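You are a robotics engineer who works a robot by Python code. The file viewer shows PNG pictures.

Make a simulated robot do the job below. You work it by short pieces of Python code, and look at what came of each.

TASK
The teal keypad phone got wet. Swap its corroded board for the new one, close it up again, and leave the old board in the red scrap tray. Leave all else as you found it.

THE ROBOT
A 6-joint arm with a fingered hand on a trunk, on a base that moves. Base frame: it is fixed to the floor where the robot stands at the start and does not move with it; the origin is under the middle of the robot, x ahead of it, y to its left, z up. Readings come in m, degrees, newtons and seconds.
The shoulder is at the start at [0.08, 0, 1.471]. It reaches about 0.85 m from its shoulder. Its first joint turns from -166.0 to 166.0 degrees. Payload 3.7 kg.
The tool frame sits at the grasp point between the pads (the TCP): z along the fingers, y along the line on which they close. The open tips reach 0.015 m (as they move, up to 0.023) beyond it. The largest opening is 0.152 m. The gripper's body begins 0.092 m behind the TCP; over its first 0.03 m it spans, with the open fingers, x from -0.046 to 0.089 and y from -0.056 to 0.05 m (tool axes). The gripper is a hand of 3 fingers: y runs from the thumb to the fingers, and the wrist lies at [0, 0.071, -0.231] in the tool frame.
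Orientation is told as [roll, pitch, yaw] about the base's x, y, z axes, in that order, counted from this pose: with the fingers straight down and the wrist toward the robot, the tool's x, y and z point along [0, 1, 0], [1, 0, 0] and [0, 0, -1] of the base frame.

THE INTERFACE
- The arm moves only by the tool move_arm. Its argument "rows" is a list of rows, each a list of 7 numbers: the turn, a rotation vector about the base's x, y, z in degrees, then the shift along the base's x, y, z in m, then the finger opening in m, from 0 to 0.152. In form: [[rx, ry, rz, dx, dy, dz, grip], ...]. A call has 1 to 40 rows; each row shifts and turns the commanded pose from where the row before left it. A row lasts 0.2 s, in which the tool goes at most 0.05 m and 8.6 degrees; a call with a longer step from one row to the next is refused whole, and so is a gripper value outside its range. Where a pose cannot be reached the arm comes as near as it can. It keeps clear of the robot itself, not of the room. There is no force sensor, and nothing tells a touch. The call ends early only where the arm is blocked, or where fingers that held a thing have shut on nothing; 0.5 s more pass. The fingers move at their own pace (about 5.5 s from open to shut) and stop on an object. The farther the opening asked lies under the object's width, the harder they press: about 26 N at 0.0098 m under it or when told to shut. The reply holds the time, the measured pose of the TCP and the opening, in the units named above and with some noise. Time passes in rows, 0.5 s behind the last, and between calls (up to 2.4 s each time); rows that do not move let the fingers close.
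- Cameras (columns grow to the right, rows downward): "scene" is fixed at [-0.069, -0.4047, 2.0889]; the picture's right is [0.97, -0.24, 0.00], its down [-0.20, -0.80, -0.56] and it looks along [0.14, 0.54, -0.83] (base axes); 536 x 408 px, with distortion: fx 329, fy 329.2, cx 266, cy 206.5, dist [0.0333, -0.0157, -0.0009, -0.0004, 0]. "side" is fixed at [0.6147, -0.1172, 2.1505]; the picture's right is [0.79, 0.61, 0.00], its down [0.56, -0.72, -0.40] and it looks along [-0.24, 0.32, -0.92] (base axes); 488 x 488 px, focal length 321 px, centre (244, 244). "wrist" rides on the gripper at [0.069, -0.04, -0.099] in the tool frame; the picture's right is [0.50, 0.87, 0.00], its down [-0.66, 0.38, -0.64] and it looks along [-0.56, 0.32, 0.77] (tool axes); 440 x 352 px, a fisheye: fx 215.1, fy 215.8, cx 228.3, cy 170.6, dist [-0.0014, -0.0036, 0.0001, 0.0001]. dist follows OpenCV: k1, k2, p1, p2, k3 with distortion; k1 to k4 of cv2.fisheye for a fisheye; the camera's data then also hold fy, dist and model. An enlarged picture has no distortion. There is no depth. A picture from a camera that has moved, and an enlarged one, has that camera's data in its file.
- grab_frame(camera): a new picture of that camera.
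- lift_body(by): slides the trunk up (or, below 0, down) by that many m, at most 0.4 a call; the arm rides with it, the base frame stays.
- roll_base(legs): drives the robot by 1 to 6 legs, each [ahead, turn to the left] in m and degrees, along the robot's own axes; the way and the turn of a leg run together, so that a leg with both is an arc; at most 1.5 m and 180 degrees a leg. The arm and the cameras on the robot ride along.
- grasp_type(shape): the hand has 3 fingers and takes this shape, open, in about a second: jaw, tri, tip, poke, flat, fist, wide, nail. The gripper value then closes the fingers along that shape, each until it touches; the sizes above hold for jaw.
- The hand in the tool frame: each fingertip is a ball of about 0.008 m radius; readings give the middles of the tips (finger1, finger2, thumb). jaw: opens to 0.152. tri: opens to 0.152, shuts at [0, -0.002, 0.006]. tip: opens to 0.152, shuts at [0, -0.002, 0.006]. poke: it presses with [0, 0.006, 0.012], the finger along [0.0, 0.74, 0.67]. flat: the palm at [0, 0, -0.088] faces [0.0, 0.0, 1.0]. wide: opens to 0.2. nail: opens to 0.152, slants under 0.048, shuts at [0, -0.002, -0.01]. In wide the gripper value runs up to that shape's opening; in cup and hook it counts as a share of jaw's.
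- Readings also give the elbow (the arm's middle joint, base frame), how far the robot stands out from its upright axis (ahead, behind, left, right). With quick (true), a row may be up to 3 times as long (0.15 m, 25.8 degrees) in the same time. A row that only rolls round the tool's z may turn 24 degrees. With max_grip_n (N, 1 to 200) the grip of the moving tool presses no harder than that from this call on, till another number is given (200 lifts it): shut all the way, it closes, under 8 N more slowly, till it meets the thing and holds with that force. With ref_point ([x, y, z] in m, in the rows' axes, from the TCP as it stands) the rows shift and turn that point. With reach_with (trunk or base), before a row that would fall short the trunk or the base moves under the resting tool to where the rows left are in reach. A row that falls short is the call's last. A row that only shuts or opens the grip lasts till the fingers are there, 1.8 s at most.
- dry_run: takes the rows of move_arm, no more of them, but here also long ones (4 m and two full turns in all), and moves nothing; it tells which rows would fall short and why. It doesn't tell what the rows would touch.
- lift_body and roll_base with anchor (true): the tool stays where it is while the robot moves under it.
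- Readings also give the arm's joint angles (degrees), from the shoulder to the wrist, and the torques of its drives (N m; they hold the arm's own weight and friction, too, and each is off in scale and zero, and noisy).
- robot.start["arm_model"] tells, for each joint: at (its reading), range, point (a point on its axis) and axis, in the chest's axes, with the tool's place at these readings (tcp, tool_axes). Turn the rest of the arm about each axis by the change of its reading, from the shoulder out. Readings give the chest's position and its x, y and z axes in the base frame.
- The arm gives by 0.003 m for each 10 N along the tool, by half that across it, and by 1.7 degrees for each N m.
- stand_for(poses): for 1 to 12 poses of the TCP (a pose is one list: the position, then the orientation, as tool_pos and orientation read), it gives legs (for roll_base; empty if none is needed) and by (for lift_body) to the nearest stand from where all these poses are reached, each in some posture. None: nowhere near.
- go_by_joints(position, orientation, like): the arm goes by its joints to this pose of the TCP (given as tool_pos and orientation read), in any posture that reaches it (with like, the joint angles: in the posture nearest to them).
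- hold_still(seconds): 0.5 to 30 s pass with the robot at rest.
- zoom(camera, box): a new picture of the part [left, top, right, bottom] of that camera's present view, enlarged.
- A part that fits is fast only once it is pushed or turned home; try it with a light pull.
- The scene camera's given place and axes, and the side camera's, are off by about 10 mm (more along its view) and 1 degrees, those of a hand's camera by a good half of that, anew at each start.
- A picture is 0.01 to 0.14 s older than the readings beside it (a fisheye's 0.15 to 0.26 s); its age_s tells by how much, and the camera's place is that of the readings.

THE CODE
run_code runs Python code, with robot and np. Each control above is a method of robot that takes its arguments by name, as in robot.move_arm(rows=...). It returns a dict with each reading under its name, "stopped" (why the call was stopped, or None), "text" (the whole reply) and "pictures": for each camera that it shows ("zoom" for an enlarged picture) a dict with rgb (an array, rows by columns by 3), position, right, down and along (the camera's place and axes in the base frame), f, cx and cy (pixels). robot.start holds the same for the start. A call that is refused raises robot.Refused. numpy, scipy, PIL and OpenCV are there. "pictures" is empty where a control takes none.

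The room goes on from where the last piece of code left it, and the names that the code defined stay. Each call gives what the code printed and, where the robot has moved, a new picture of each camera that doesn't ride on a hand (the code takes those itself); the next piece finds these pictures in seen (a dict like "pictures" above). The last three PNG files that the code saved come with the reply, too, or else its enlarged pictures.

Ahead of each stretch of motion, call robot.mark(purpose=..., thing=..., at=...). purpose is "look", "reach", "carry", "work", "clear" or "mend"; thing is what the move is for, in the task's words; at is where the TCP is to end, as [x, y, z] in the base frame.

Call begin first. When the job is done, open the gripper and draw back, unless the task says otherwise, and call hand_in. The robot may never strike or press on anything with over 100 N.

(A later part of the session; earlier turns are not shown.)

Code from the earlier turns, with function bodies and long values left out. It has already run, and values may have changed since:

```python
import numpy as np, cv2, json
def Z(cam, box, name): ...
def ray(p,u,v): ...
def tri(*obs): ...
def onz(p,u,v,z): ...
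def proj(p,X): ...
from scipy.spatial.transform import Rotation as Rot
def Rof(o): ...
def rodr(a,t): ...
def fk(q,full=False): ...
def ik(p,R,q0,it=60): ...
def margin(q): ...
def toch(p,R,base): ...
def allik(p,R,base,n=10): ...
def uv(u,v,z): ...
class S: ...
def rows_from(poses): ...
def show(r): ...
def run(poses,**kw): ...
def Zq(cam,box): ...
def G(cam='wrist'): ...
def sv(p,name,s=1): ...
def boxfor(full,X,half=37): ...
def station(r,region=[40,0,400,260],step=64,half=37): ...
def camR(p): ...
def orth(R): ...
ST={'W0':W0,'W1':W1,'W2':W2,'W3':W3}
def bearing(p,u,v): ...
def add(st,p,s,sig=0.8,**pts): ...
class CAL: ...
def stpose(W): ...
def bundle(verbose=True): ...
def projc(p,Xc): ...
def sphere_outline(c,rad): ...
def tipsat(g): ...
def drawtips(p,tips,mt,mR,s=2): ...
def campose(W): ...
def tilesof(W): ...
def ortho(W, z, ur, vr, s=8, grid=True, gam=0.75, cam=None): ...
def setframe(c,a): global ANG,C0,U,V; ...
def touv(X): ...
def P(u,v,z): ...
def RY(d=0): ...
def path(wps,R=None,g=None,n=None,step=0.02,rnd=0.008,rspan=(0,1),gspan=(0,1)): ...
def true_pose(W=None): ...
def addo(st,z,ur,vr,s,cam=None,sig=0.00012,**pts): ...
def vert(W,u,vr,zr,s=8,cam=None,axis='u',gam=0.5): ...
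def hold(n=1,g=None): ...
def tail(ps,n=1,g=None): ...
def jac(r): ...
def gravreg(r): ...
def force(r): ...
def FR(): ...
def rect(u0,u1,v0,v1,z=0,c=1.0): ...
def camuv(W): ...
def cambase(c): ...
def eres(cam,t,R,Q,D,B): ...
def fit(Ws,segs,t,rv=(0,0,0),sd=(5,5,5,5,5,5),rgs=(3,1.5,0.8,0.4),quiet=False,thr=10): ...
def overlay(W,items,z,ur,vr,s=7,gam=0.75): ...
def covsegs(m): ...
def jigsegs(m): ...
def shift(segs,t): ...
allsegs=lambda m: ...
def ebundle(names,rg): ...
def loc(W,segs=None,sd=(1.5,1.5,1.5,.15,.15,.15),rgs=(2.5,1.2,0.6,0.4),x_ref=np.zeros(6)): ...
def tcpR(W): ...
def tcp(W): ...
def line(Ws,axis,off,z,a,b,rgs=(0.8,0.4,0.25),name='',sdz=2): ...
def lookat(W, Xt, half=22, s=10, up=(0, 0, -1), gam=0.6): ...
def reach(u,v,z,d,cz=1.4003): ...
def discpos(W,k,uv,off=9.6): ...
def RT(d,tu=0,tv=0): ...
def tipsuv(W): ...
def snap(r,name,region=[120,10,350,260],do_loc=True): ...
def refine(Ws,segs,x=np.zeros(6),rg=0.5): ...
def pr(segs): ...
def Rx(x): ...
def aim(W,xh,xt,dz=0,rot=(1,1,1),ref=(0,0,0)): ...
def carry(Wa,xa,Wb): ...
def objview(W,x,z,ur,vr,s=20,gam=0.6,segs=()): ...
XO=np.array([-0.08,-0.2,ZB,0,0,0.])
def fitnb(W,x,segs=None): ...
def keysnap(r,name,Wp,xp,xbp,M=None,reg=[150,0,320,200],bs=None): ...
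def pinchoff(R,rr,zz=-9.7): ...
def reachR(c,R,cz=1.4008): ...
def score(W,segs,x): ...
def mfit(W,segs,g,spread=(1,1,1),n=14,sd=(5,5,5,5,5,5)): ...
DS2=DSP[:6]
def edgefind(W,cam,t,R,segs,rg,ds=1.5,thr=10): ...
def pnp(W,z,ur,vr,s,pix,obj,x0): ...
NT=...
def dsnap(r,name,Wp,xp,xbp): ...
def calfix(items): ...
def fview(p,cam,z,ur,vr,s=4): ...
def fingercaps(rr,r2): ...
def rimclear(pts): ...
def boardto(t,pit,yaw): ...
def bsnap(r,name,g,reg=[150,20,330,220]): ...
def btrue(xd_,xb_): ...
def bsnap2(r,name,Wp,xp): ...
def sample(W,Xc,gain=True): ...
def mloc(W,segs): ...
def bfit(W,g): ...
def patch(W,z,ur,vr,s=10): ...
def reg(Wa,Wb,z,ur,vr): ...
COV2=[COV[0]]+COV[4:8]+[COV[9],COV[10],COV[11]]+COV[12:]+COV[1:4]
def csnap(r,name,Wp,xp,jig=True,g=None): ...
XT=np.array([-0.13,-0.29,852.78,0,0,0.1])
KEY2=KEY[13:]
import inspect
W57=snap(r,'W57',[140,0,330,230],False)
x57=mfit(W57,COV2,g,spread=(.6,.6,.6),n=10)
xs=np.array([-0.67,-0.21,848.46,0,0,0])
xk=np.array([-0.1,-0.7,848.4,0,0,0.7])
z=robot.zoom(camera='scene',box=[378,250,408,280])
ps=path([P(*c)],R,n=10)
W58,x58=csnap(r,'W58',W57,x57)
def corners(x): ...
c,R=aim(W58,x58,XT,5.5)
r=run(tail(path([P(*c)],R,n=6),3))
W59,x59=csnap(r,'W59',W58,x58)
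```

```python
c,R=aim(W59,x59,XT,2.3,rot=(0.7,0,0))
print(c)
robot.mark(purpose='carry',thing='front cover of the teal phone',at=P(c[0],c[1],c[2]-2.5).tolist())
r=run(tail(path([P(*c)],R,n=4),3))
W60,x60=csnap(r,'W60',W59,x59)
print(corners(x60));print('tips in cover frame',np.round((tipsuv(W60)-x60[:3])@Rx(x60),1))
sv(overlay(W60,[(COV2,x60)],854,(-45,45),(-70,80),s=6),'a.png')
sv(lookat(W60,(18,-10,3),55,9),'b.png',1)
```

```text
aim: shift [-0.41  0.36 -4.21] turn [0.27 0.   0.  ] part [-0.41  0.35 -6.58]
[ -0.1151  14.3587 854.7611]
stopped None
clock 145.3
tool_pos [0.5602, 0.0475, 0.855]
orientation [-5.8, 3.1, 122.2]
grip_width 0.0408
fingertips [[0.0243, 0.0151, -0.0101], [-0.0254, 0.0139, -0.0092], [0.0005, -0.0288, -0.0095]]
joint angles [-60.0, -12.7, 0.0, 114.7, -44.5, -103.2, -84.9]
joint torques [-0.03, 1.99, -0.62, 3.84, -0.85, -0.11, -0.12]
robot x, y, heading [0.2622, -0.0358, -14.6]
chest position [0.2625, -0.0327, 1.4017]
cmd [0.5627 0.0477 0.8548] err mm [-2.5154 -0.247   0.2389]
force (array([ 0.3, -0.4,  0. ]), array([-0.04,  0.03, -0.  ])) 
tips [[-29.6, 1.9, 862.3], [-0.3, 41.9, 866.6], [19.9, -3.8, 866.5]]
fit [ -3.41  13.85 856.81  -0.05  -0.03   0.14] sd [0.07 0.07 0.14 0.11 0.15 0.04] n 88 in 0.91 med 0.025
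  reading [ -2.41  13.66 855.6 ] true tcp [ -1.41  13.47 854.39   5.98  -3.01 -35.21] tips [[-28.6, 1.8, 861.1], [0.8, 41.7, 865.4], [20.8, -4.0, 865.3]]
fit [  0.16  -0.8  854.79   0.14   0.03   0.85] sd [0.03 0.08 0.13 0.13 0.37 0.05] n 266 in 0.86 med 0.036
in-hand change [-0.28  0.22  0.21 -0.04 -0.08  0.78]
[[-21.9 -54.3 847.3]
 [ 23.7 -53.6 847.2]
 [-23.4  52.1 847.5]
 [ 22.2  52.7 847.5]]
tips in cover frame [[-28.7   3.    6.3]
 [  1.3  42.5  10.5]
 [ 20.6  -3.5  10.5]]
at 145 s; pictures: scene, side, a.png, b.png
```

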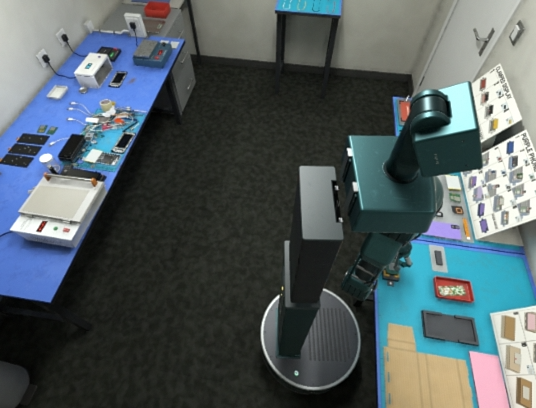

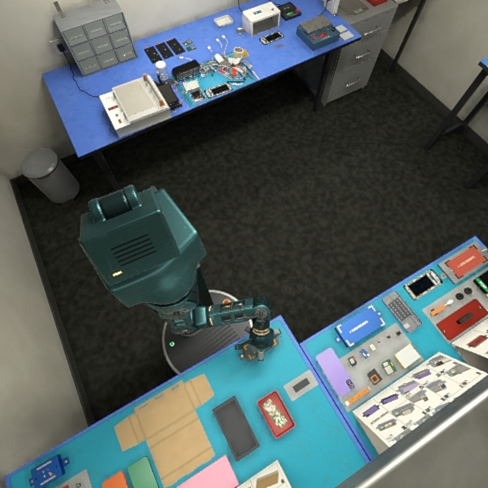

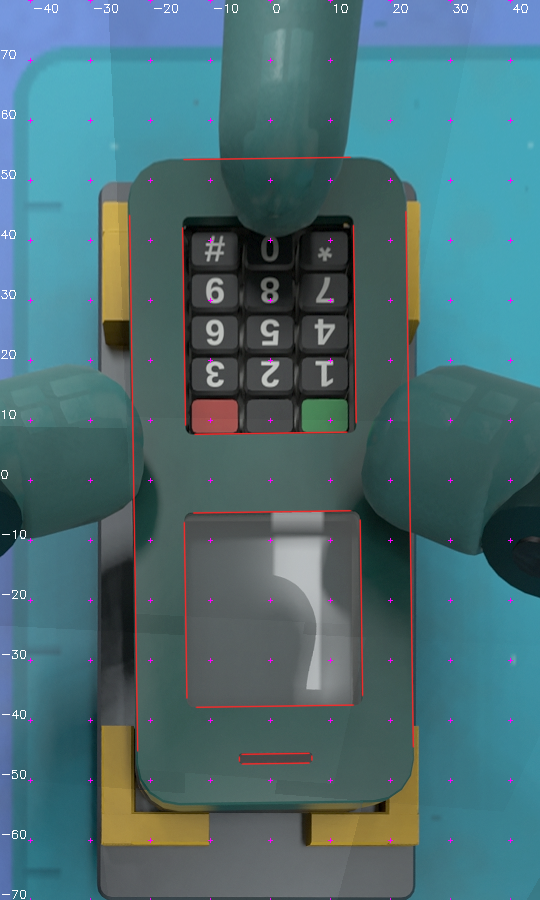

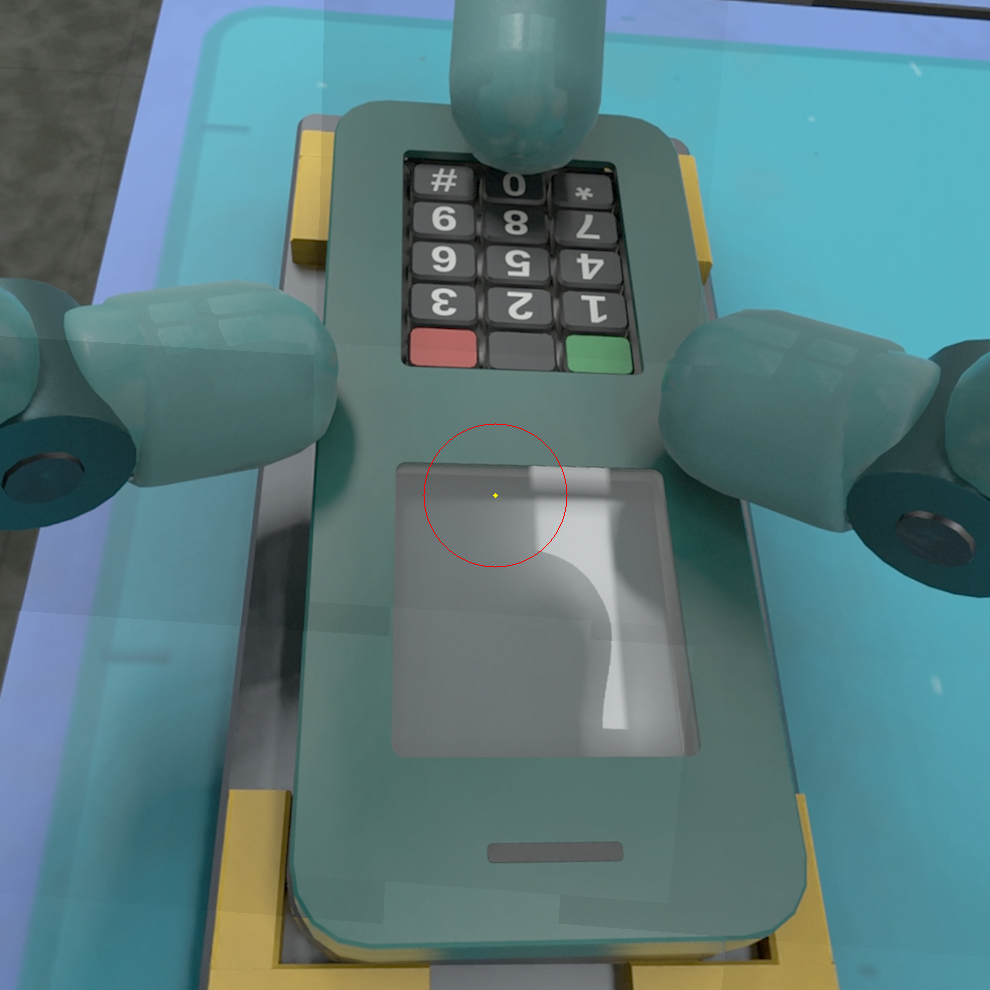

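```python
c,R=aim(W60,x60,XT,1.9,rot=(0,0,1))
print(c)
ps=path([P(*c)],R,n=3)
ps+=[(P(c[0],c[1],c[2]-0.6),R,S.g),(P(c[0],c[1],c[2]-1.2),R,S.g)]
r=run(tail(ps,3))
W61,x61=csnap(r,'W61',W60,x60)
print(corners(x61));print('tips in cover frame',np.round((tipsuv(W61)-x61[:3])@Rx(x61),1))
sv(overlay(W61,[(COV2,XT)],853,(-45,45),(-70,80),s=6),'a.png')
sv(lookat(W61,(18,-10,3),55,9),'b.png',1)
```

```text
aim: shift [-0.1   0.53 -0.11] turn [-0.   -0.   -0.75] part [-0.29  0.51 -2.01]
[ -0.2165  14.8907 854.65  ]
stopped None
clock 147.1
tool_pos [0.56, 0.0487, 0.8532]
orientation [-6.0, 3.1, 121.6]
grip_width 0.0405
fingertips [[0.0249, 0.0141, -0.0106], [-0.0254, 0.0139, -0.0092], [0.0005, -0.0288, -0.0095]]
joint angles [-60.4, -12.5, 0.0, 114.2, -44.5, -103.7, -84.1]
joint torques [-0.4, 1.9, -0.86, 4.02, -0.76, 0.01, -0.04]
robot x, y, heading [0.2622, -0.0358, -14.6]
chest position [0.2626, -0.0329, 1.4017]
cmd [0.5628 0.0483 0.8535] err mm [-2.8282  0.4233 -0.25  ]
force (array([-0.3, -0. ,  0.1]), array([ 0.04, -0.07,  0.02])) 
tips [[-28.9, 0.1, 860.5], [0.3, 40.9, 864.3], [20.0, -4.9, 864.3]]
fit [ -1.51  11.08 853.52  -0.01  -0.03   0.11] sd [0.06 0.07 0.14 0.11 0.15 0.04] n 88 in 0.89 med 0.033
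  reading [ -2.05  12.71 853.31] true tcp [ -2.59  14.35 853.1    5.99  -3.11 -35.7 ] tips [[-29.5, 1.8, 860.3], [-0.2, 42.6, 864.1], [19.5, -3.3, 864.0]]
fit [ -0.29   0.19 854.15   0.29  -1.05  -0.27] sd [0.03 0.08 0.12 0.14 0.39 0.05] n 265 in 0.87 med 0.04
in-hand change [ 0.86  0.13  0.63  0.2  -1.   -0.63]
[[-23.2 -52.9 846.1]
 [ 22.4 -53.1 846.9]
 [-22.7  53.5 846.6]
 [ 22.9  53.3 847.4]]
tips in cover frame [[-29.1   1.5   6.7]
 [  0.1  42.5   9.7]
 [ 20.   -3.3   9.5]]
at 147 s; pictures: scene, side, a.png, b.png
```

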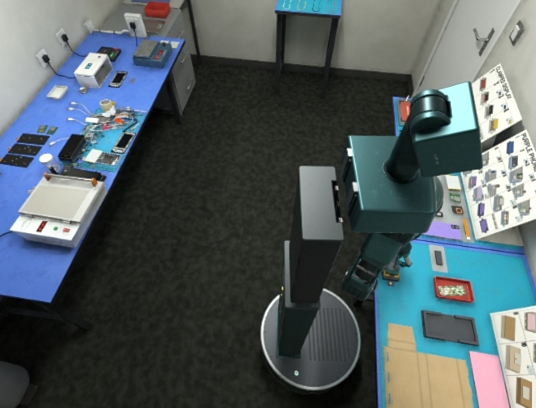

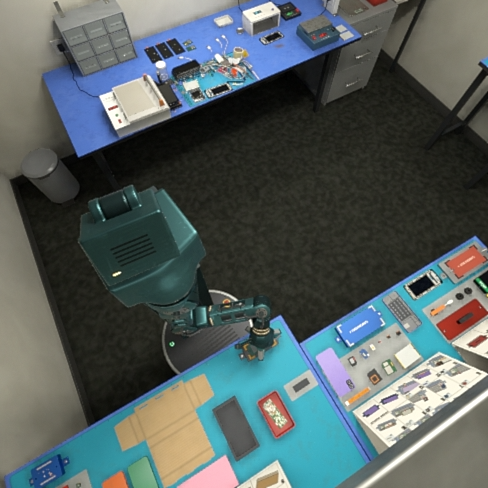

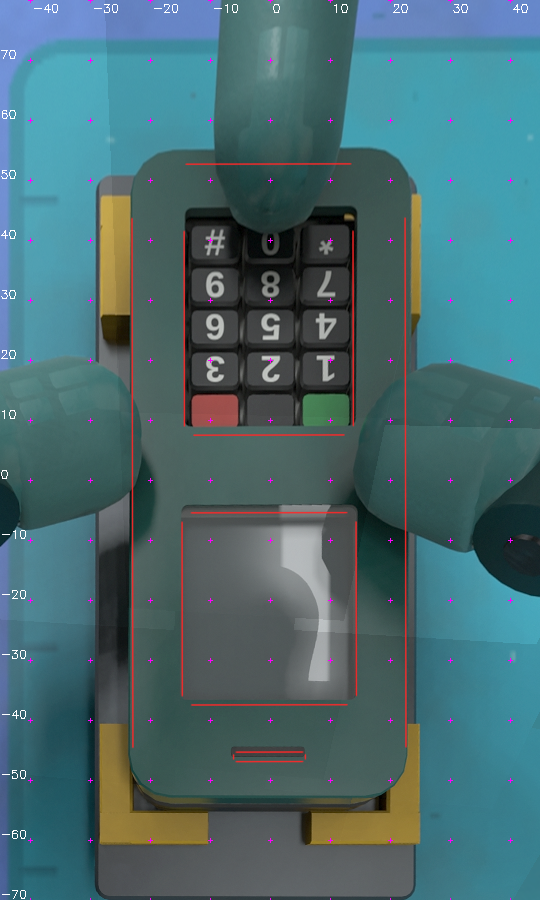

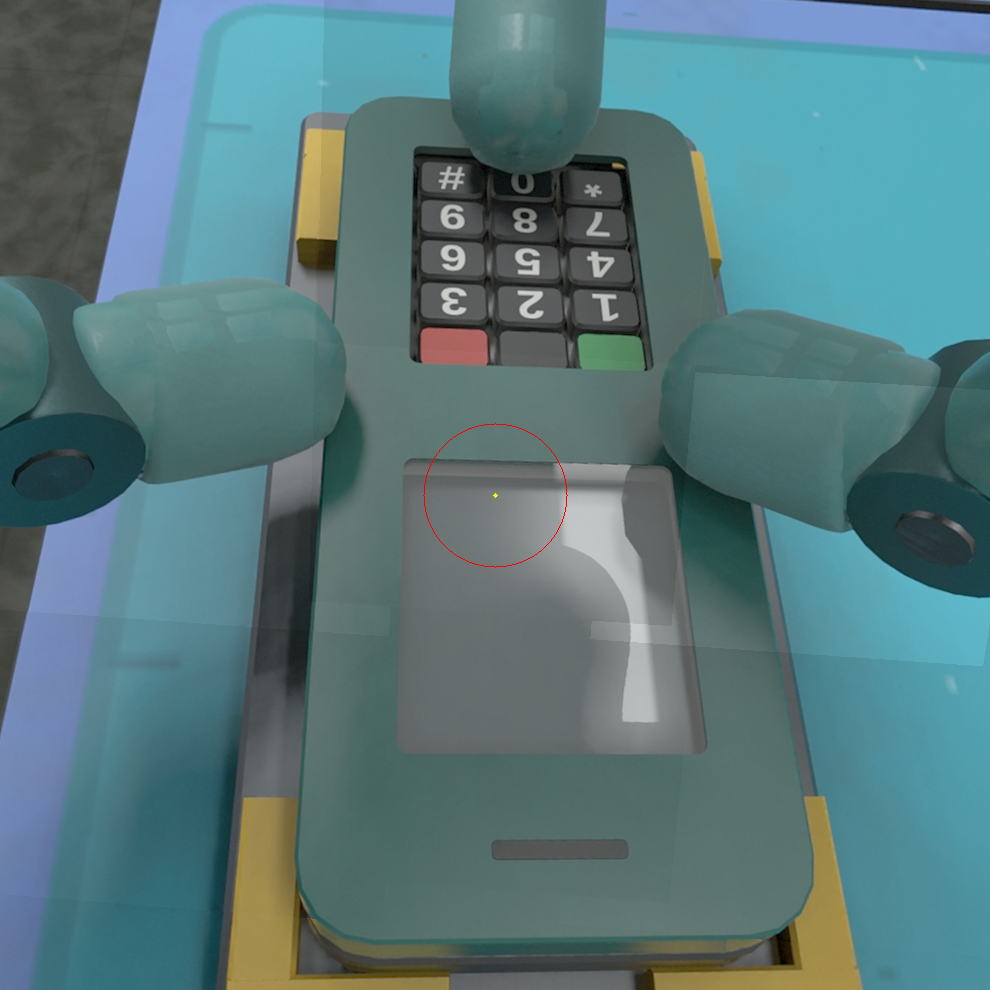

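```python
c=touv(S.p)
ps=[(P(c[0]+0.1,c[1]-0.45,c[2]-0.1),S.R,S.g),(P(c[0]+0.2,c[1]-0.5,c[2]-0.7),S.R,S.g),(P(c[0]+0.2,c[1]-0.5,c[2]-1.4),S.R,S.g),(P(c[0]+0.2,c[1]-0.5,c[2]-2.0),S.R,S.g)]
r=run(tail(ps,3))
W62,x62=csnap(r,'W62',W61,x61)
print(corners(x62));print('tips in cover frame',np.round((tipsuv(W62)-x62[:3])@Rx(x62),1))
sv(overlay(W62,[(COV2,XT)],853,(-45,45),(-70,80),s=6),'a.png')
sv(lookat(W62,(18,-10,3),55,9),'b.png',1)
```

```text
stopped None
clock 148.6
tool_pos [0.5607, 0.0482, 0.8519]
orientation [-6.0, 3.1, 121.6]
grip_width 0.0405
fingertips [[0.0249, 0.0141, -0.0106], [-0.0254, 0.0139, -0.0092], [0.0005, -0.0288, -0.0095]]
joint angles [-60.2, -12.6, 0.0, 114.1, -44.5, -103.4, -84.1]
joint torques [-0.23, 1.9, -0.88, 3.72, -0.62, -0.04, -0.05]
robot x, y, heading [0.2622, -0.0358, -14.6]
chest position [0.2624, -0.0329, 1.4017]
cmd [0.5628 0.0477 0.8515] err mm [-2.1187  0.4617  0.45  ]
force (array([-0.2,  0.2, -1. ]), array([ 0.01,  0.  , -0.02])) 
tips [[-28.9, 2.1, 860.7], [0.3, 42.9, 864.6], [20.1, -2.9, 864.5]]
fit [ -1.75  15.96 855.    -0.01  -0.02   0.09] sd [0.06 0.07 0.14 0.11 0.15 0.04] n 89 in 0.88 med 0.031
  reading [ -2.04  14.72 853.57] true tcp [ -2.32  13.48 852.13   5.96  -3.12 -35.71] tips [[-29.2, 0.9, 859.3], [0.1, 41.7, 863.1], [19.8, -4.2, 863.1]]
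fit [ -0.42  -0.62 853.45   0.07  -1.68   0.25] sd [0.03 0.08 0.12 0.14 0.39 0.05] n 265 in 0.87 med 0.035
in-hand change [-0.4   0.05  0.27 -0.19 -0.64  0.53]
[[-22.8 -53.9 845.3]
 [ 22.8 -53.7 846.7]
 [-23.2  52.5 845.4]
 [ 22.4  52.7 846.8]]
tips in cover frame [[-28.6   1.7   6.7]
 [  1.   42.3   9.6]
 [ 20.5  -3.7   9.1]]
at 149 s; pictures: scene, side, a.png, b.png
```

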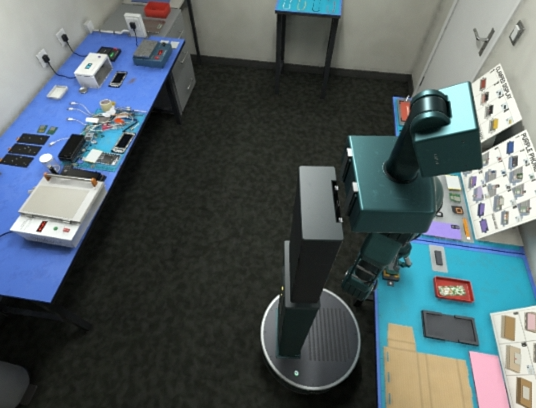

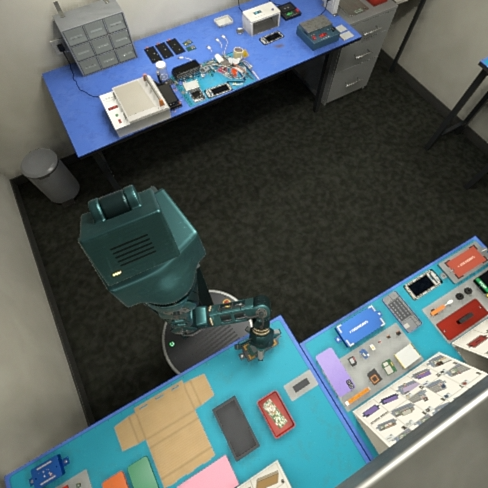

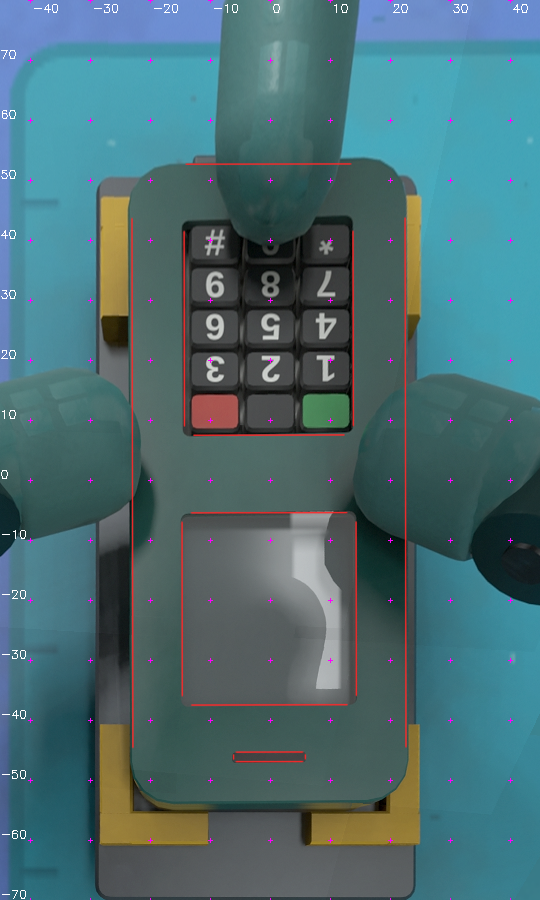

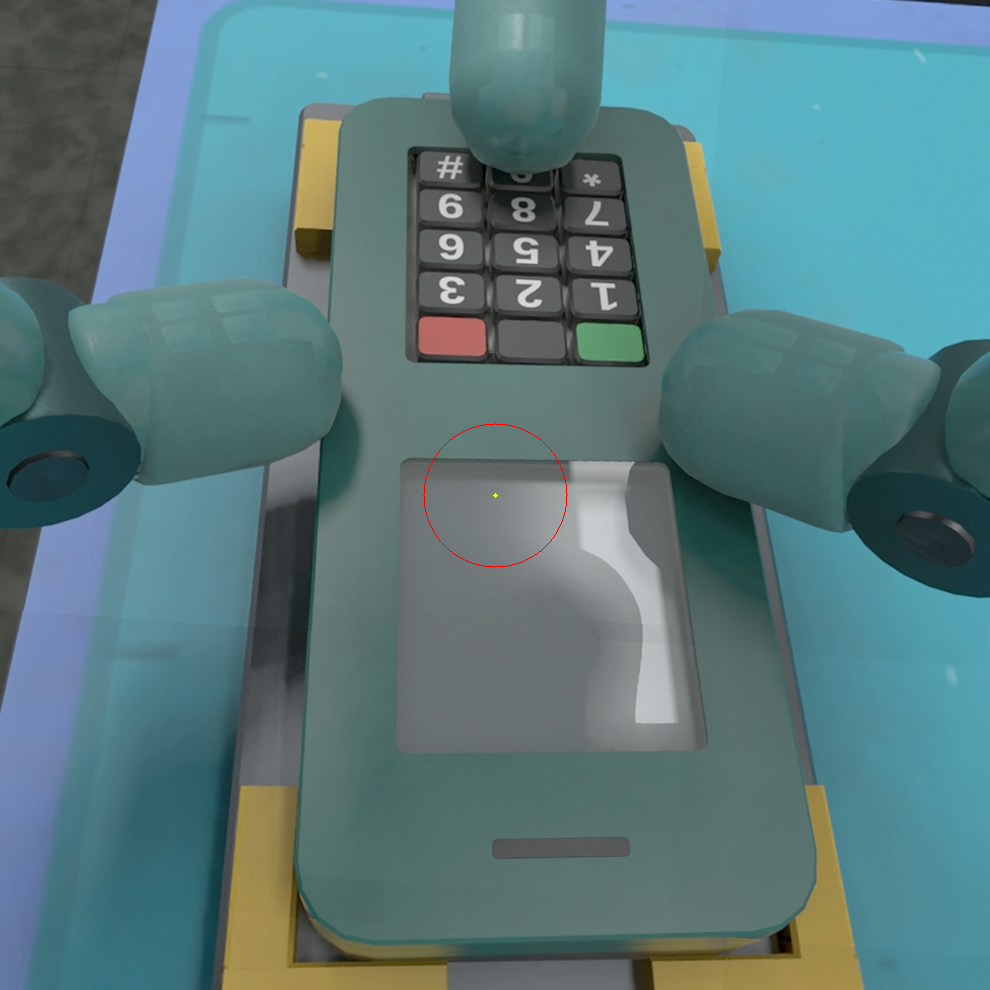

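```python
p,Rt=tcpR(W62);piv=tipsuv(W62)[0]
dR=Rot.from_rotvec(np.radians([4,2.6,0])).as_matrix()
pn=piv+dR@(p-piv)+[0,0,-2.0]
c=touv(S.p)+pn-p;R=FR()@dR@FR().T@S.R
print(c,(piv+(tipsuv(W62)-piv)@dR.T).round(1))
robot.mark(purpose='work',thing='front cover of the teal phone',at=P(*c).tolist())
r=run(tail(path([P(*c)],R,n=5),3))
W63,x63=csnap(r,'W63',W62,x62,g=XT)
print(corners(x63));print('tips in cover frame',np.round((tipsuv(W63)-x63[:3])@Rx(x63),1))
sv(overlay(W63,[(COV2,XT)],853,(-45,45),(-70,80),s=6),'a.png')
sv(lookat(W63,(18,-10,3),55,9),'b.png',1)
```

```text
[ -0.349   14.9023 849.1338] [[-29.2   0.9 859.3]
 [  0.3  41.4 864.6]
 [ 19.9  -4.4 860.5]]
stopped None
clock 150.7
tool_pos [0.56, 0.0485, 0.8515]
orientation [-7.0, -1.0, 121.6]
grip_width 0.0405
fingertips [[0.0238, 0.0143, -0.0098], [-0.0254, 0.0139, -0.0092], [0.0005, -0.0288, -0.0095]]
joint angles [-56.3, -13.8, 0.0, 116.0, -40.3, -100.5, -85.5]
joint torques [-0.12, 0.82, -0.67, 2.93, -0.3, 0.06, -0.02]
robot x, y, heading [0.2622, -0.0358, -14.6]
chest position [0.2621, -0.0328, 1.4017]
cmd [0.5627 0.0483 0.8491] err mm [-2.7105  0.1612  2.3662]
force (array([ 0. ,  0.4, -4.7]), array([ 0.1 ,  0.  , -0.01])) 
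tips [[-28.4, 1.9, 859.8], [0.5, 41.4, 865.2], [20.1, -4.4, 861.5]]
fit [ -2.71  13.82 853.99  -0.    -0.01   0.16] sd [0.06 0.07 0.13 0.1  0.15 0.04] n 89 in 0.9 med 0.029
  reading [ -2.43  13.83 852.7 ] true tcp [ -2.14  13.83 851.42   7.01   1.05 -35.84] tips [[-28.2, 2.0, 858.5], [0.9, 41.4, 863.9], [20.4, -4.5, 860.3]]
fit [ -0.03  -0.13 852.43  -0.07  -0.49   0.01] sd [0.03 0.09 0.12 0.13 0.36 0.05] n 264 in 0.84 med 0.03
in-hand change [ 0.2   0.19  0.6  -3.42 -1.57 -0.08]
[[-22.8 -53.3 844.9]
 [ 22.8 -53.3 845.3]
 [-22.8  53.1 844.8]
 [ 22.8  53.1 845.2]]
tips in cover frame [[-28.1   2.1   6.3]
 [  1.   41.5  11.5]
 [ 20.5  -4.4   7.7]]
at 151 s; pictures: scene, side, a.png, b.png
```

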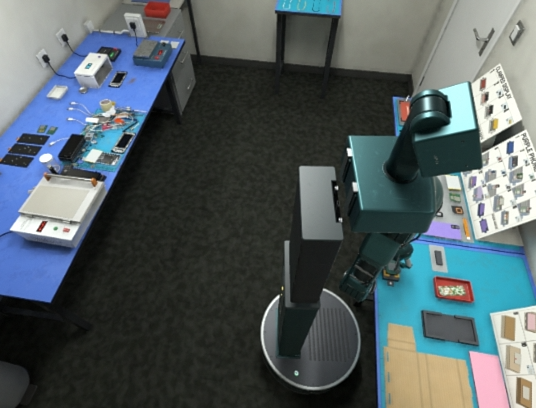

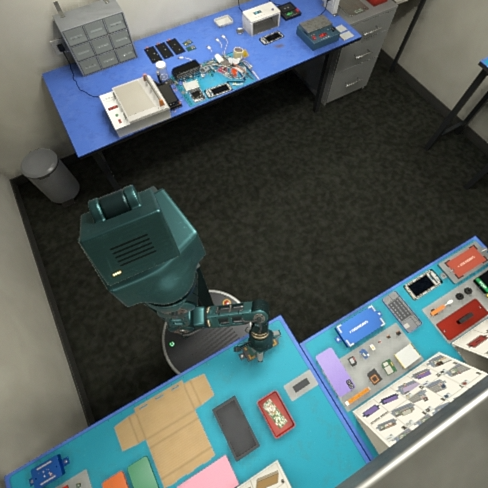

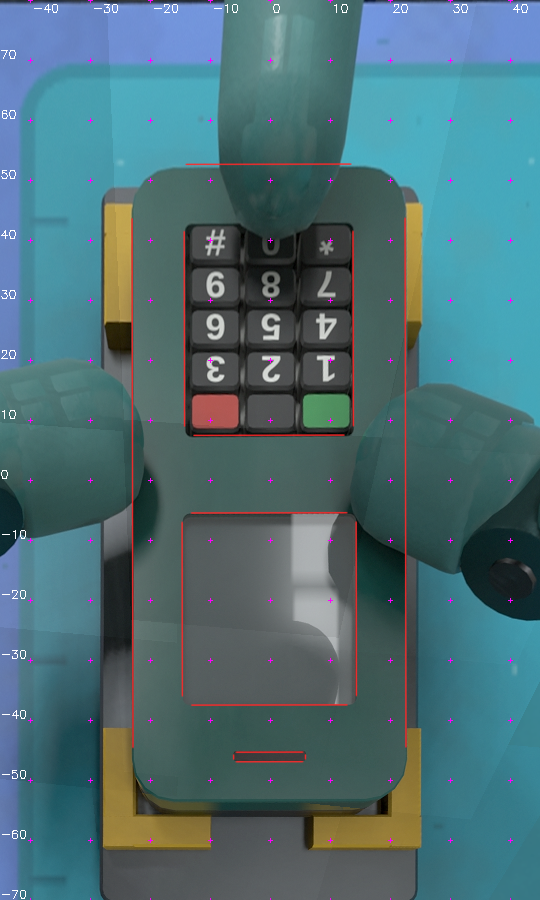

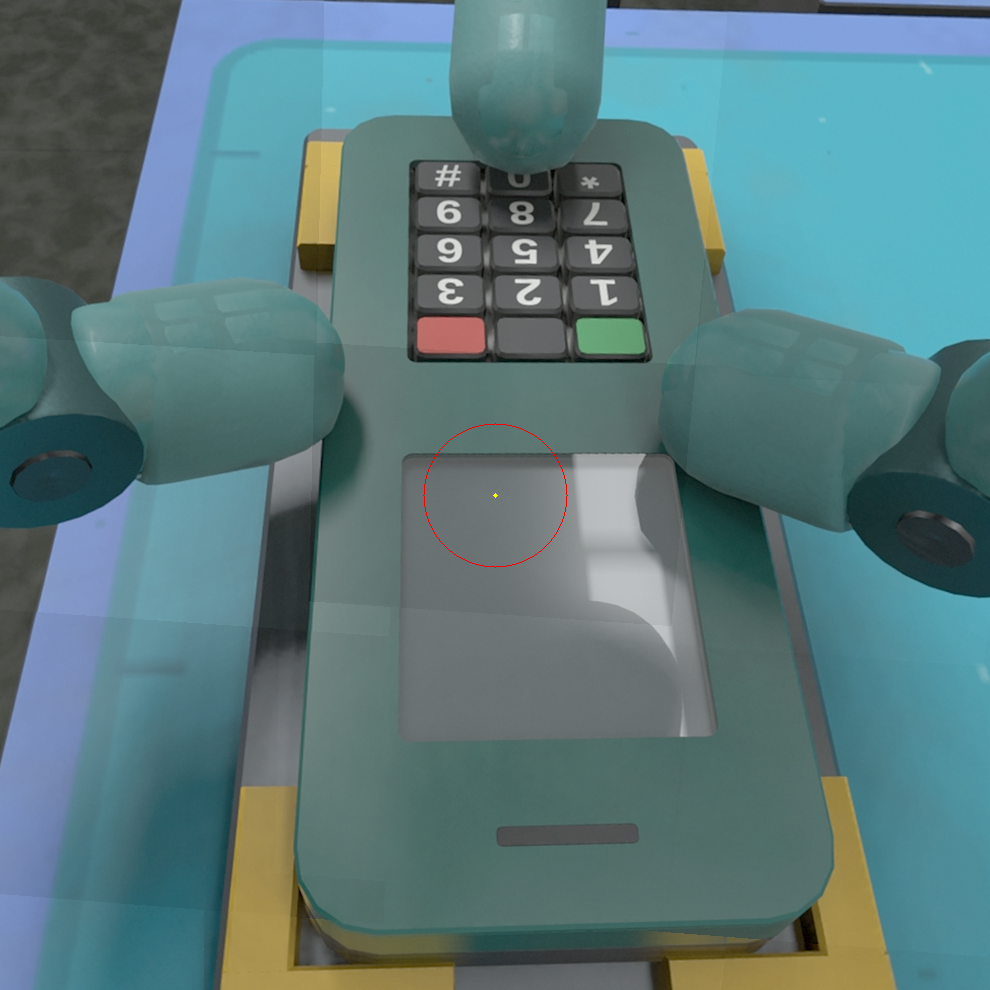

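```python
p,Rt=tcpR(W63);T=tipsuv(W63);piv=(T[0]+T[2])/2-[0,0,7]
dR=Rot.from_rotvec(np.radians([3,0,0])).as_matrix()
pn=piv+dR@(p-piv)+[0,0,-9.0]
c=touv(S.p)+pn-p;R=FR()@dR@FR().T@S.R
print(c)
robot.mark(purpose='work',thing='front cover of the teal phone',at=P(*c).tolist())
r=run(tail(path([P(*c)],R,n=6),3),max_grip_n=25)
W64,x64=csnap(r,'W64',W63,x63,g=XT)
print(corners(x64));print('tips in cover frame',np.round((tipsuv(W64)-x64[:3])@Rx(x64),1))
sv(overlay(W64,[(COV2,XT)],853,(-45,45),(-70,80),s=6),'a.png')
sv(lookat(W64,(18,-10,3),55,9),'b.png',1)
```

```text
[ -0.349   14.933  840.9246]
stopped None
clock 152.6
tool_pos [0.5615, 0.0481, 0.8508]
orientation [-9.0, -2.4, 121.4]
grip_width 0.0424
fingertips [[0.0254, 0.0144, -0.0114], [-0.0254, 0.0139, -0.0092], [-0.0003, -0.0282, -0.0105]]
joint angles [-55.0, -15.0, 0.0, 116.8, -39.0, -98.0, -84.5]
joint torques [-0.26, -3.24, -0.56, -2.44, 1.11, 0.06, 0.14]
robot x, y, heading [0.2622, -0.0358, -14.6]
chest position [0.2618, -0.0326, 1.4012]
cmd [0.5627 0.0484 0.8409] err mm [-1.2224 -0.2671  9.8754]
force (array([  1. ,   2.7, -25.9]), array([ 0.25, -0.09, -0.16])) 
tips [[-28.7, 1.1, 860.1], [1.5, 41.6, 865.9], [20.8, -3.2, 861.5]]
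fit [ -1.53  15.24 853.42  -0.01  -0.02   0.17] sd [0.06 0.07 0.13 0.1  0.15 0.04] n 89 in 0.92 med 0.029
  reading [ -1.56  14.67 852.25] true tcp [ -1.58  14.1  851.08   9.1    2.33 -36.02] tips [[-28.8, 0.6, 858.9], [1.5, 41.1, 864.7], [20.7, -3.8, 860.3]]
fit [ -0.03  -0.22 852.57  -0.11  -0.46   0.01] sd [0.03 0.1  0.12 0.12 0.32 0.05] n 267 in 0.82 med 0.037
in-hand change [-0.5  -0.31  1.07 -2.49  0.21  0.26]
[[-22.8 -53.4 845.1]
 [ 22.8 -53.4 845.5]
 [-22.8  53.  844.9]
 [ 22.8  53.  845.3]]
tips in cover frame [[-28.7   0.8   6.6]
 [  1.6  41.3  12.2]
 [ 20.8  -3.6   7.6]]
at 153 s; pictures: scene, side, a.png, b.png
```

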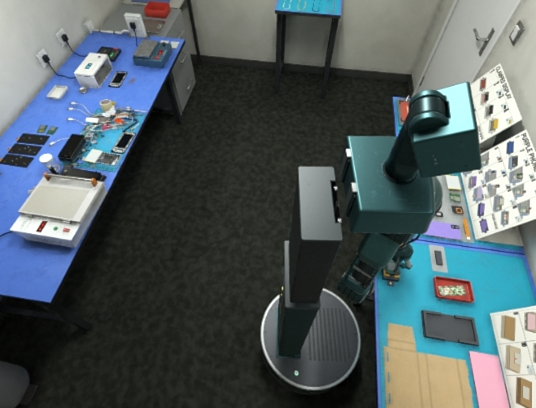

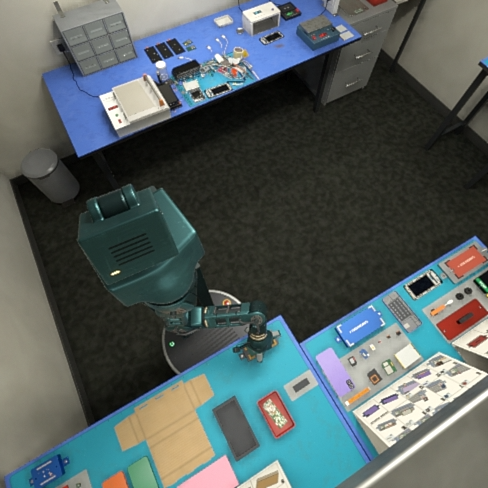

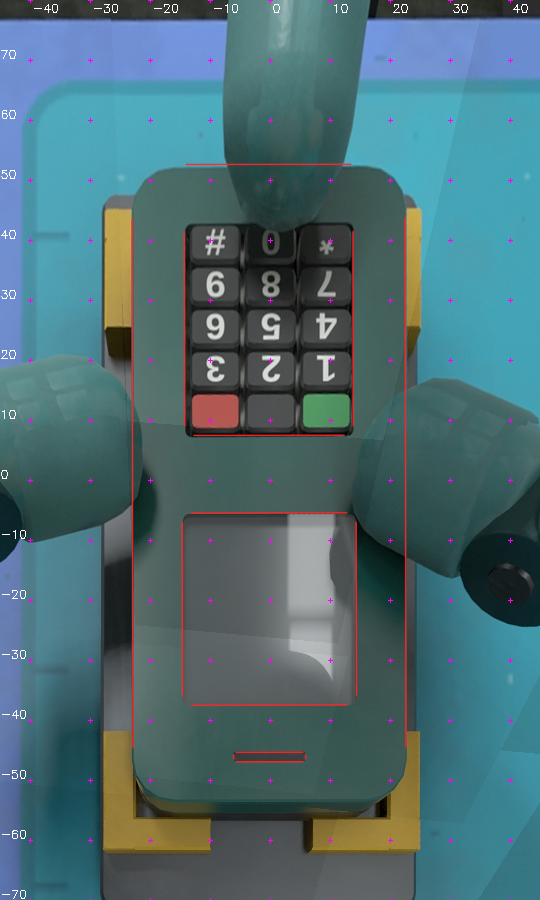

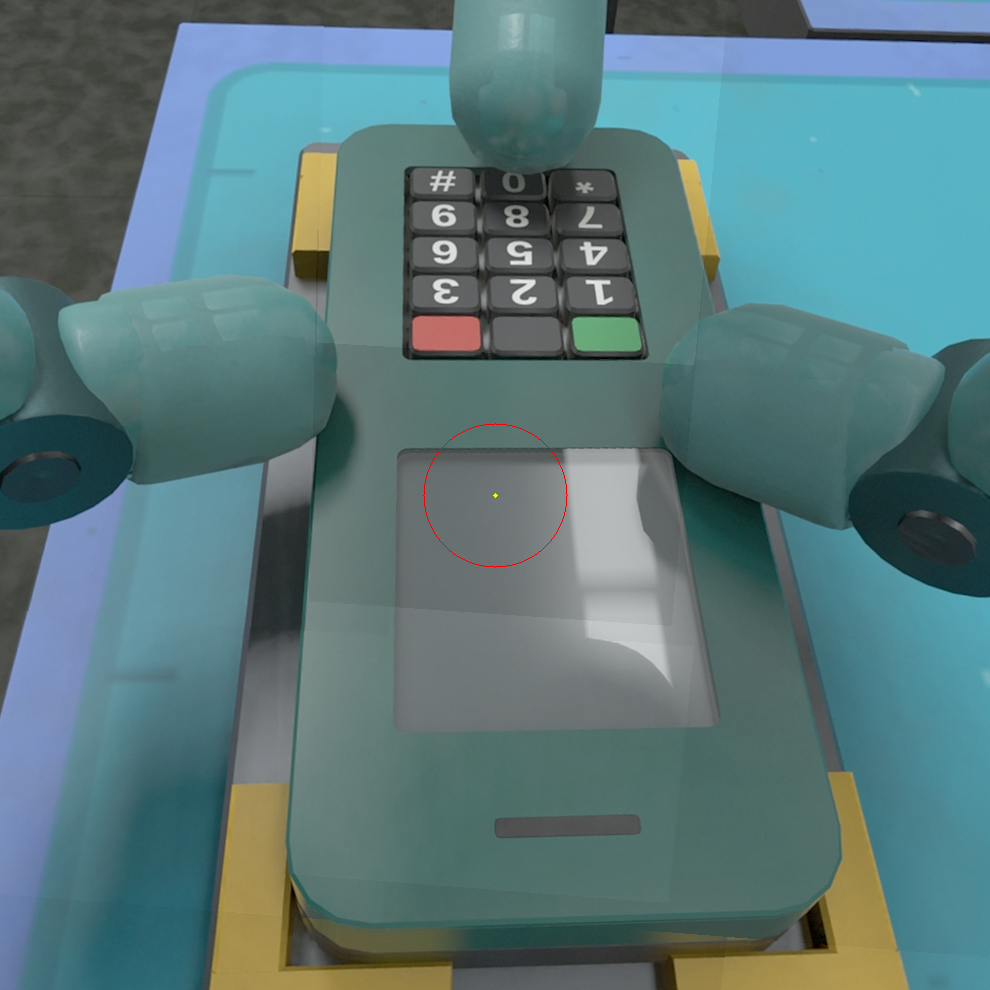

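```python
c=touv(S.p);c[2]=852.3
robot.mark(purpose='work',thing='front cover of the teal phone',at=P(*c).tolist())
r=run(tail(path([P(*c)],n=6),3),max_grip_n=4)
W65,x65=csnap(r,'W65',W64,x64,g=XT)
print(corners(x65));print('tips in cover frame',np.round((tipsuv(W65)-x65[:3])@Rx(x65),1))
sv(overlay(W65,[(COV2,XT)],853,(-45,45),(-70,80),s=6),'a.png')
sv(lookat(W65,(18,-10,3),55,9),'b.png',1)
```

```text
stopped None
clock 154.8
tool_pos [0.5619, 0.0471, 0.8544]
orientation [-9.4, -2.6, 121.3]
grip_width 0.0398
fingertips [[0.025, 0.0153, -0.0093], [-0.0254, 0.0139, -0.0092], [-0.0008, -0.0289, -0.0104]]
joint angles [-55.0, -15.5, 0.0, 117.9, -38.8, -98.1, -84.6]
joint torques [-0.72, 1.19, -0.68, 3.52, 0.3, -0.08, 0.04]
robot x, y, heading [0.2623, -0.0358, -14.6]
chest position [0.264, -0.0341, 1.4004]
cmd [0.5627 0.0484 0.8523] err mm [-0.8224 -1.2671  2.1   ]
force (array([-2.9,  1.8, -2.3]), array([ 0.06,  0.05, -0.15])) 
tips [[-29.0, 3.1, 860.1], [1.5, 42.4, 868.2], [21.8, -2.3, 863.4]]
fit [ -1.75  17.16 854.5    0.02  -0.02   0.16] sd [0.07 0.07 0.13 0.1  0.14 0.04] n 89 in 0.94 med 0.031
  reading [ -1.46  15.56 854.32] true tcp [ -1.16  13.97 854.13   9.43   2.65 -35.9 ] tips [[-28.7, 1.6, 859.9], [1.9, 40.8, 868.0], [22.1, -4.0, 863.2]]
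fit [ -0.01  -0.16 852.52  -0.03  -0.29  -0.01] sd [0.03 0.09 0.12 0.11 0.32 0.05] n 266 in 0.85 med 0.03
in-hand change [-0.42  0.2  -2.99 -0.38  0.11 -0.13]
[[-22.8 -53.4 845. ]
 [ 22.8 -53.4 845.3]
 [-22.8  53.  845. ]
 [ 22.8  53.  845.2]]
tips in cover frame [[-28.7   1.8   7.5]
 [  2.   41.   15.5]
 [ 22.2  -3.8  10.6]]
at 155 s; pictures: scene, side, a.png, b.png
```

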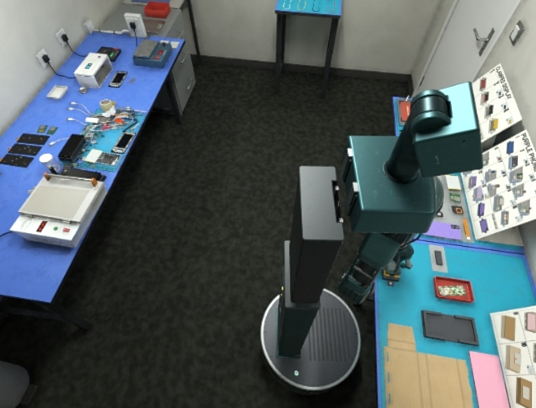

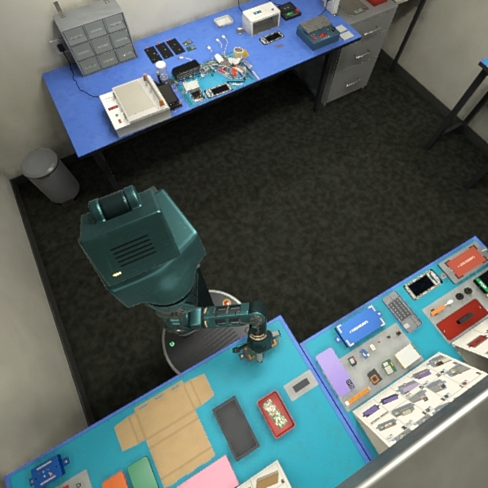

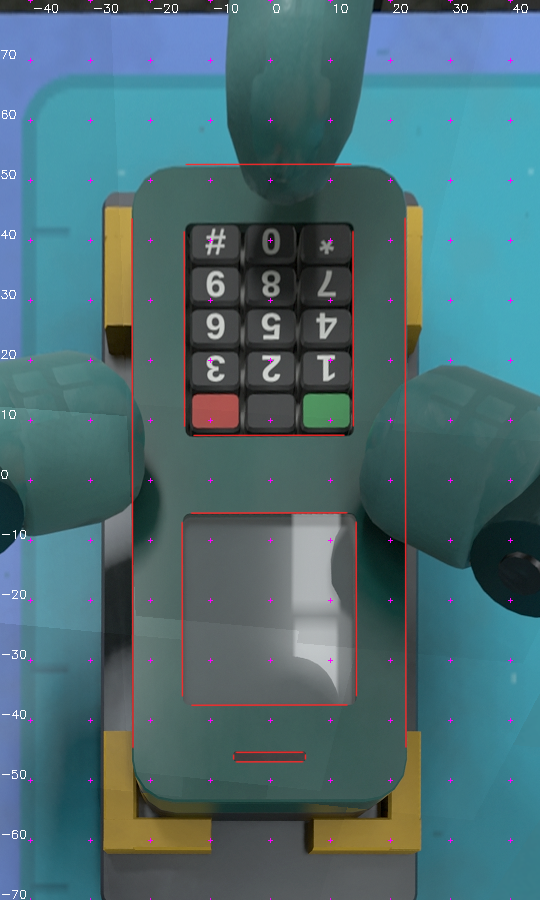

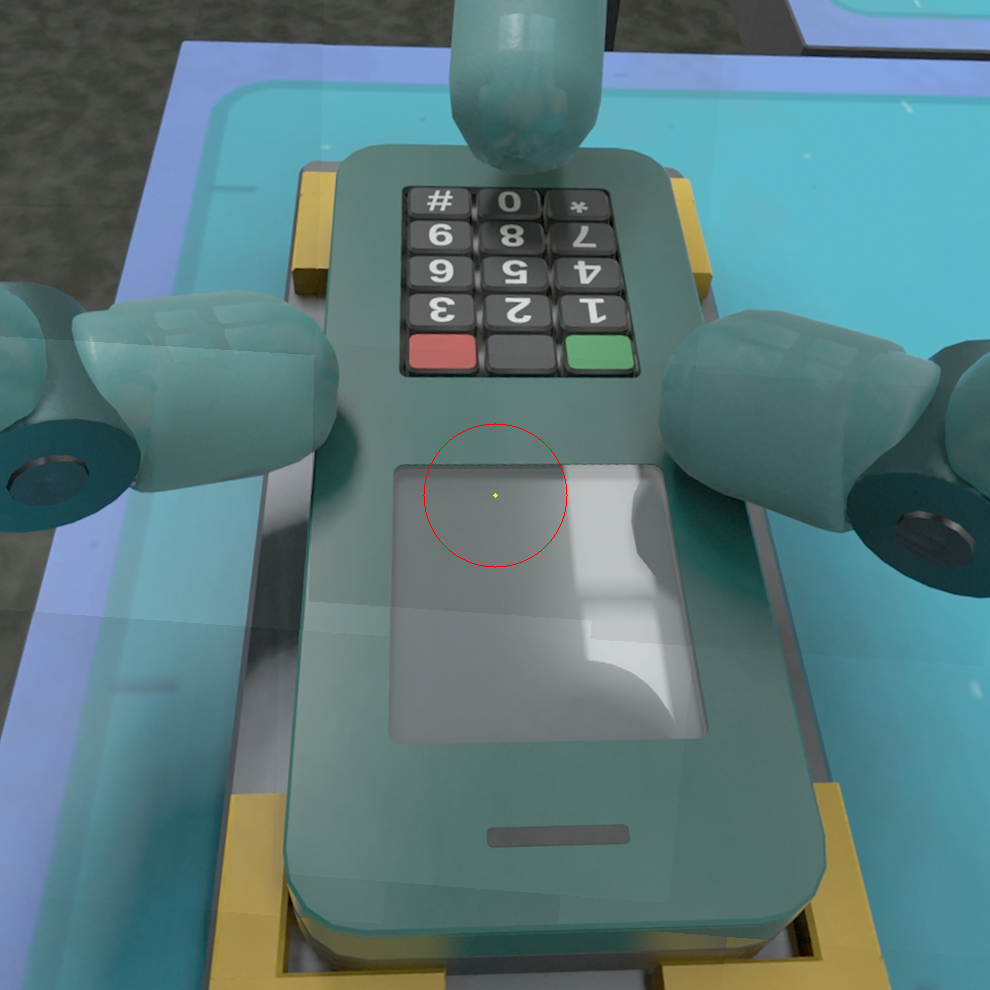

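```python
r=robot.hold_still(seconds=0.5);print(r['tool_pos'],r['fingertips'],r['joint torques'])
W66,x66=csnap(r,'W66',W65,x65,g=XT)
print('tips in cover frame',np.round((tipsuv(W66)-x66[:3])@Rx(x66),1))
ims=[lookat(W,(24,14,-10),22,9) for W in (W57,W59,W62,W63,W64,W66)]
sv(np.vstack([np.hstack(ims[:3]),np.hstack(ims[3:])]),'b.png',1)
for k in ['W50','W51','W52','W53','W54','W55','W56']:
    if k in ST: print(k,np.round(ST[k]['cmd'][0],1),force(ST[k]['r']),np.round(tcp(ST[k]),1),globals().get('x'+k[1:]))
```

```text
[0.5622, 0.0481, 0.8534] [[0.0254, 0.015, -0.0092], [-0.0254, 0.0139, -0.0092], [-0.0008, -0.0289, -0.0104]] [-0.86, 0.99, -0.58, 3.8, 0.33, -0.15, -0.02]
force (array([-3.8,  1.4, -1. ]), array([ 0.1 ,  0.02, -0.12])) 
tips [[-28.5, 1.6, 859.5], [1.9, 41.4, 867.8], [22.2, -3.4, 863.0]]
fit [ -1.28  14.83 854.51  -0.09  -0.     0.11] sd [0.07 0.07 0.12 0.09 0.14 0.05] n 89 in 0.92 med 0.041
  reading [ -1.03  14.53 853.95] true tcp [ -0.77  14.23 853.39   9.57   2.67 -35.85] tips [[-28.3, 1.3, 858.9], [2.2, 41.1, 867.3], [22.5, -3.7, 862.4]]
fit [ -0.07  -0.24 852.62   0.07  -0.35   0.06] sd [0.03 0.09 0.12 0.12 0.33 0.05] n 273 in 0.82 med 0.031
in-hand change [-0.46 -0.34  0.87 -0.02  0.01  0.02]
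tips in cover frame [[-28.2   1.6   6.5]
 [  2.4  41.4  14.6]
 [ 22.6  -3.5   9.6]]
W50 [104.9  79.3 850.5] (array([ 0.7,  0.4, -0.8]), array([-0.04,  0.07, -0.02])) [104.9  79.3 849.8  14.1   7.9 -29.7] None
W51 [ -0.1  16.5 864.3] (array([ 0. , -0.4,  0.1]), array([0.09, 0.04, 0.03])) [ -0.2  17.5 862.   13.6   6.8 -30. ] None
W52 [ -0.1  15.5 861.9] (array([-0.2, -0.4, -0.2]), array([-0.02, -0.01, -0.01])) [  0.4  15.8 859.9  13.6   6.9 -30. ] None
W53 [  0.2  15.8 857.8] (array([ 1.2, -0.6, -2.4]), array([-0.02,  0.  ,  0.01])) [  0.8  16.4 857.   13.6   7.6 -30.5] None
W54 [  0.2  15.8 854. ] (array([ 1.9, -1.7, -8.3]), array([-0.02,  0.01,  0.01])) [  0.9  16.4 856.7  13.7   7.6 -30.6] None
W55 [  0.2  15.8 861.6] (array([ 2.4,  1. , -0.1]), array([-0.17, -0.01,  0.07])) [  1.5  15.5 860.6  13.8   7.6 -30.6] None
W56 [  1.5  16.4 873.1] (array([-0.3, -0.4, -0.4]), array([ 0.12, -0.07,  0.05])) [  0.   15.8 873.7  13.7   7.6 -30.4] None
at 155 s; pictures: scene, side, b.png
```

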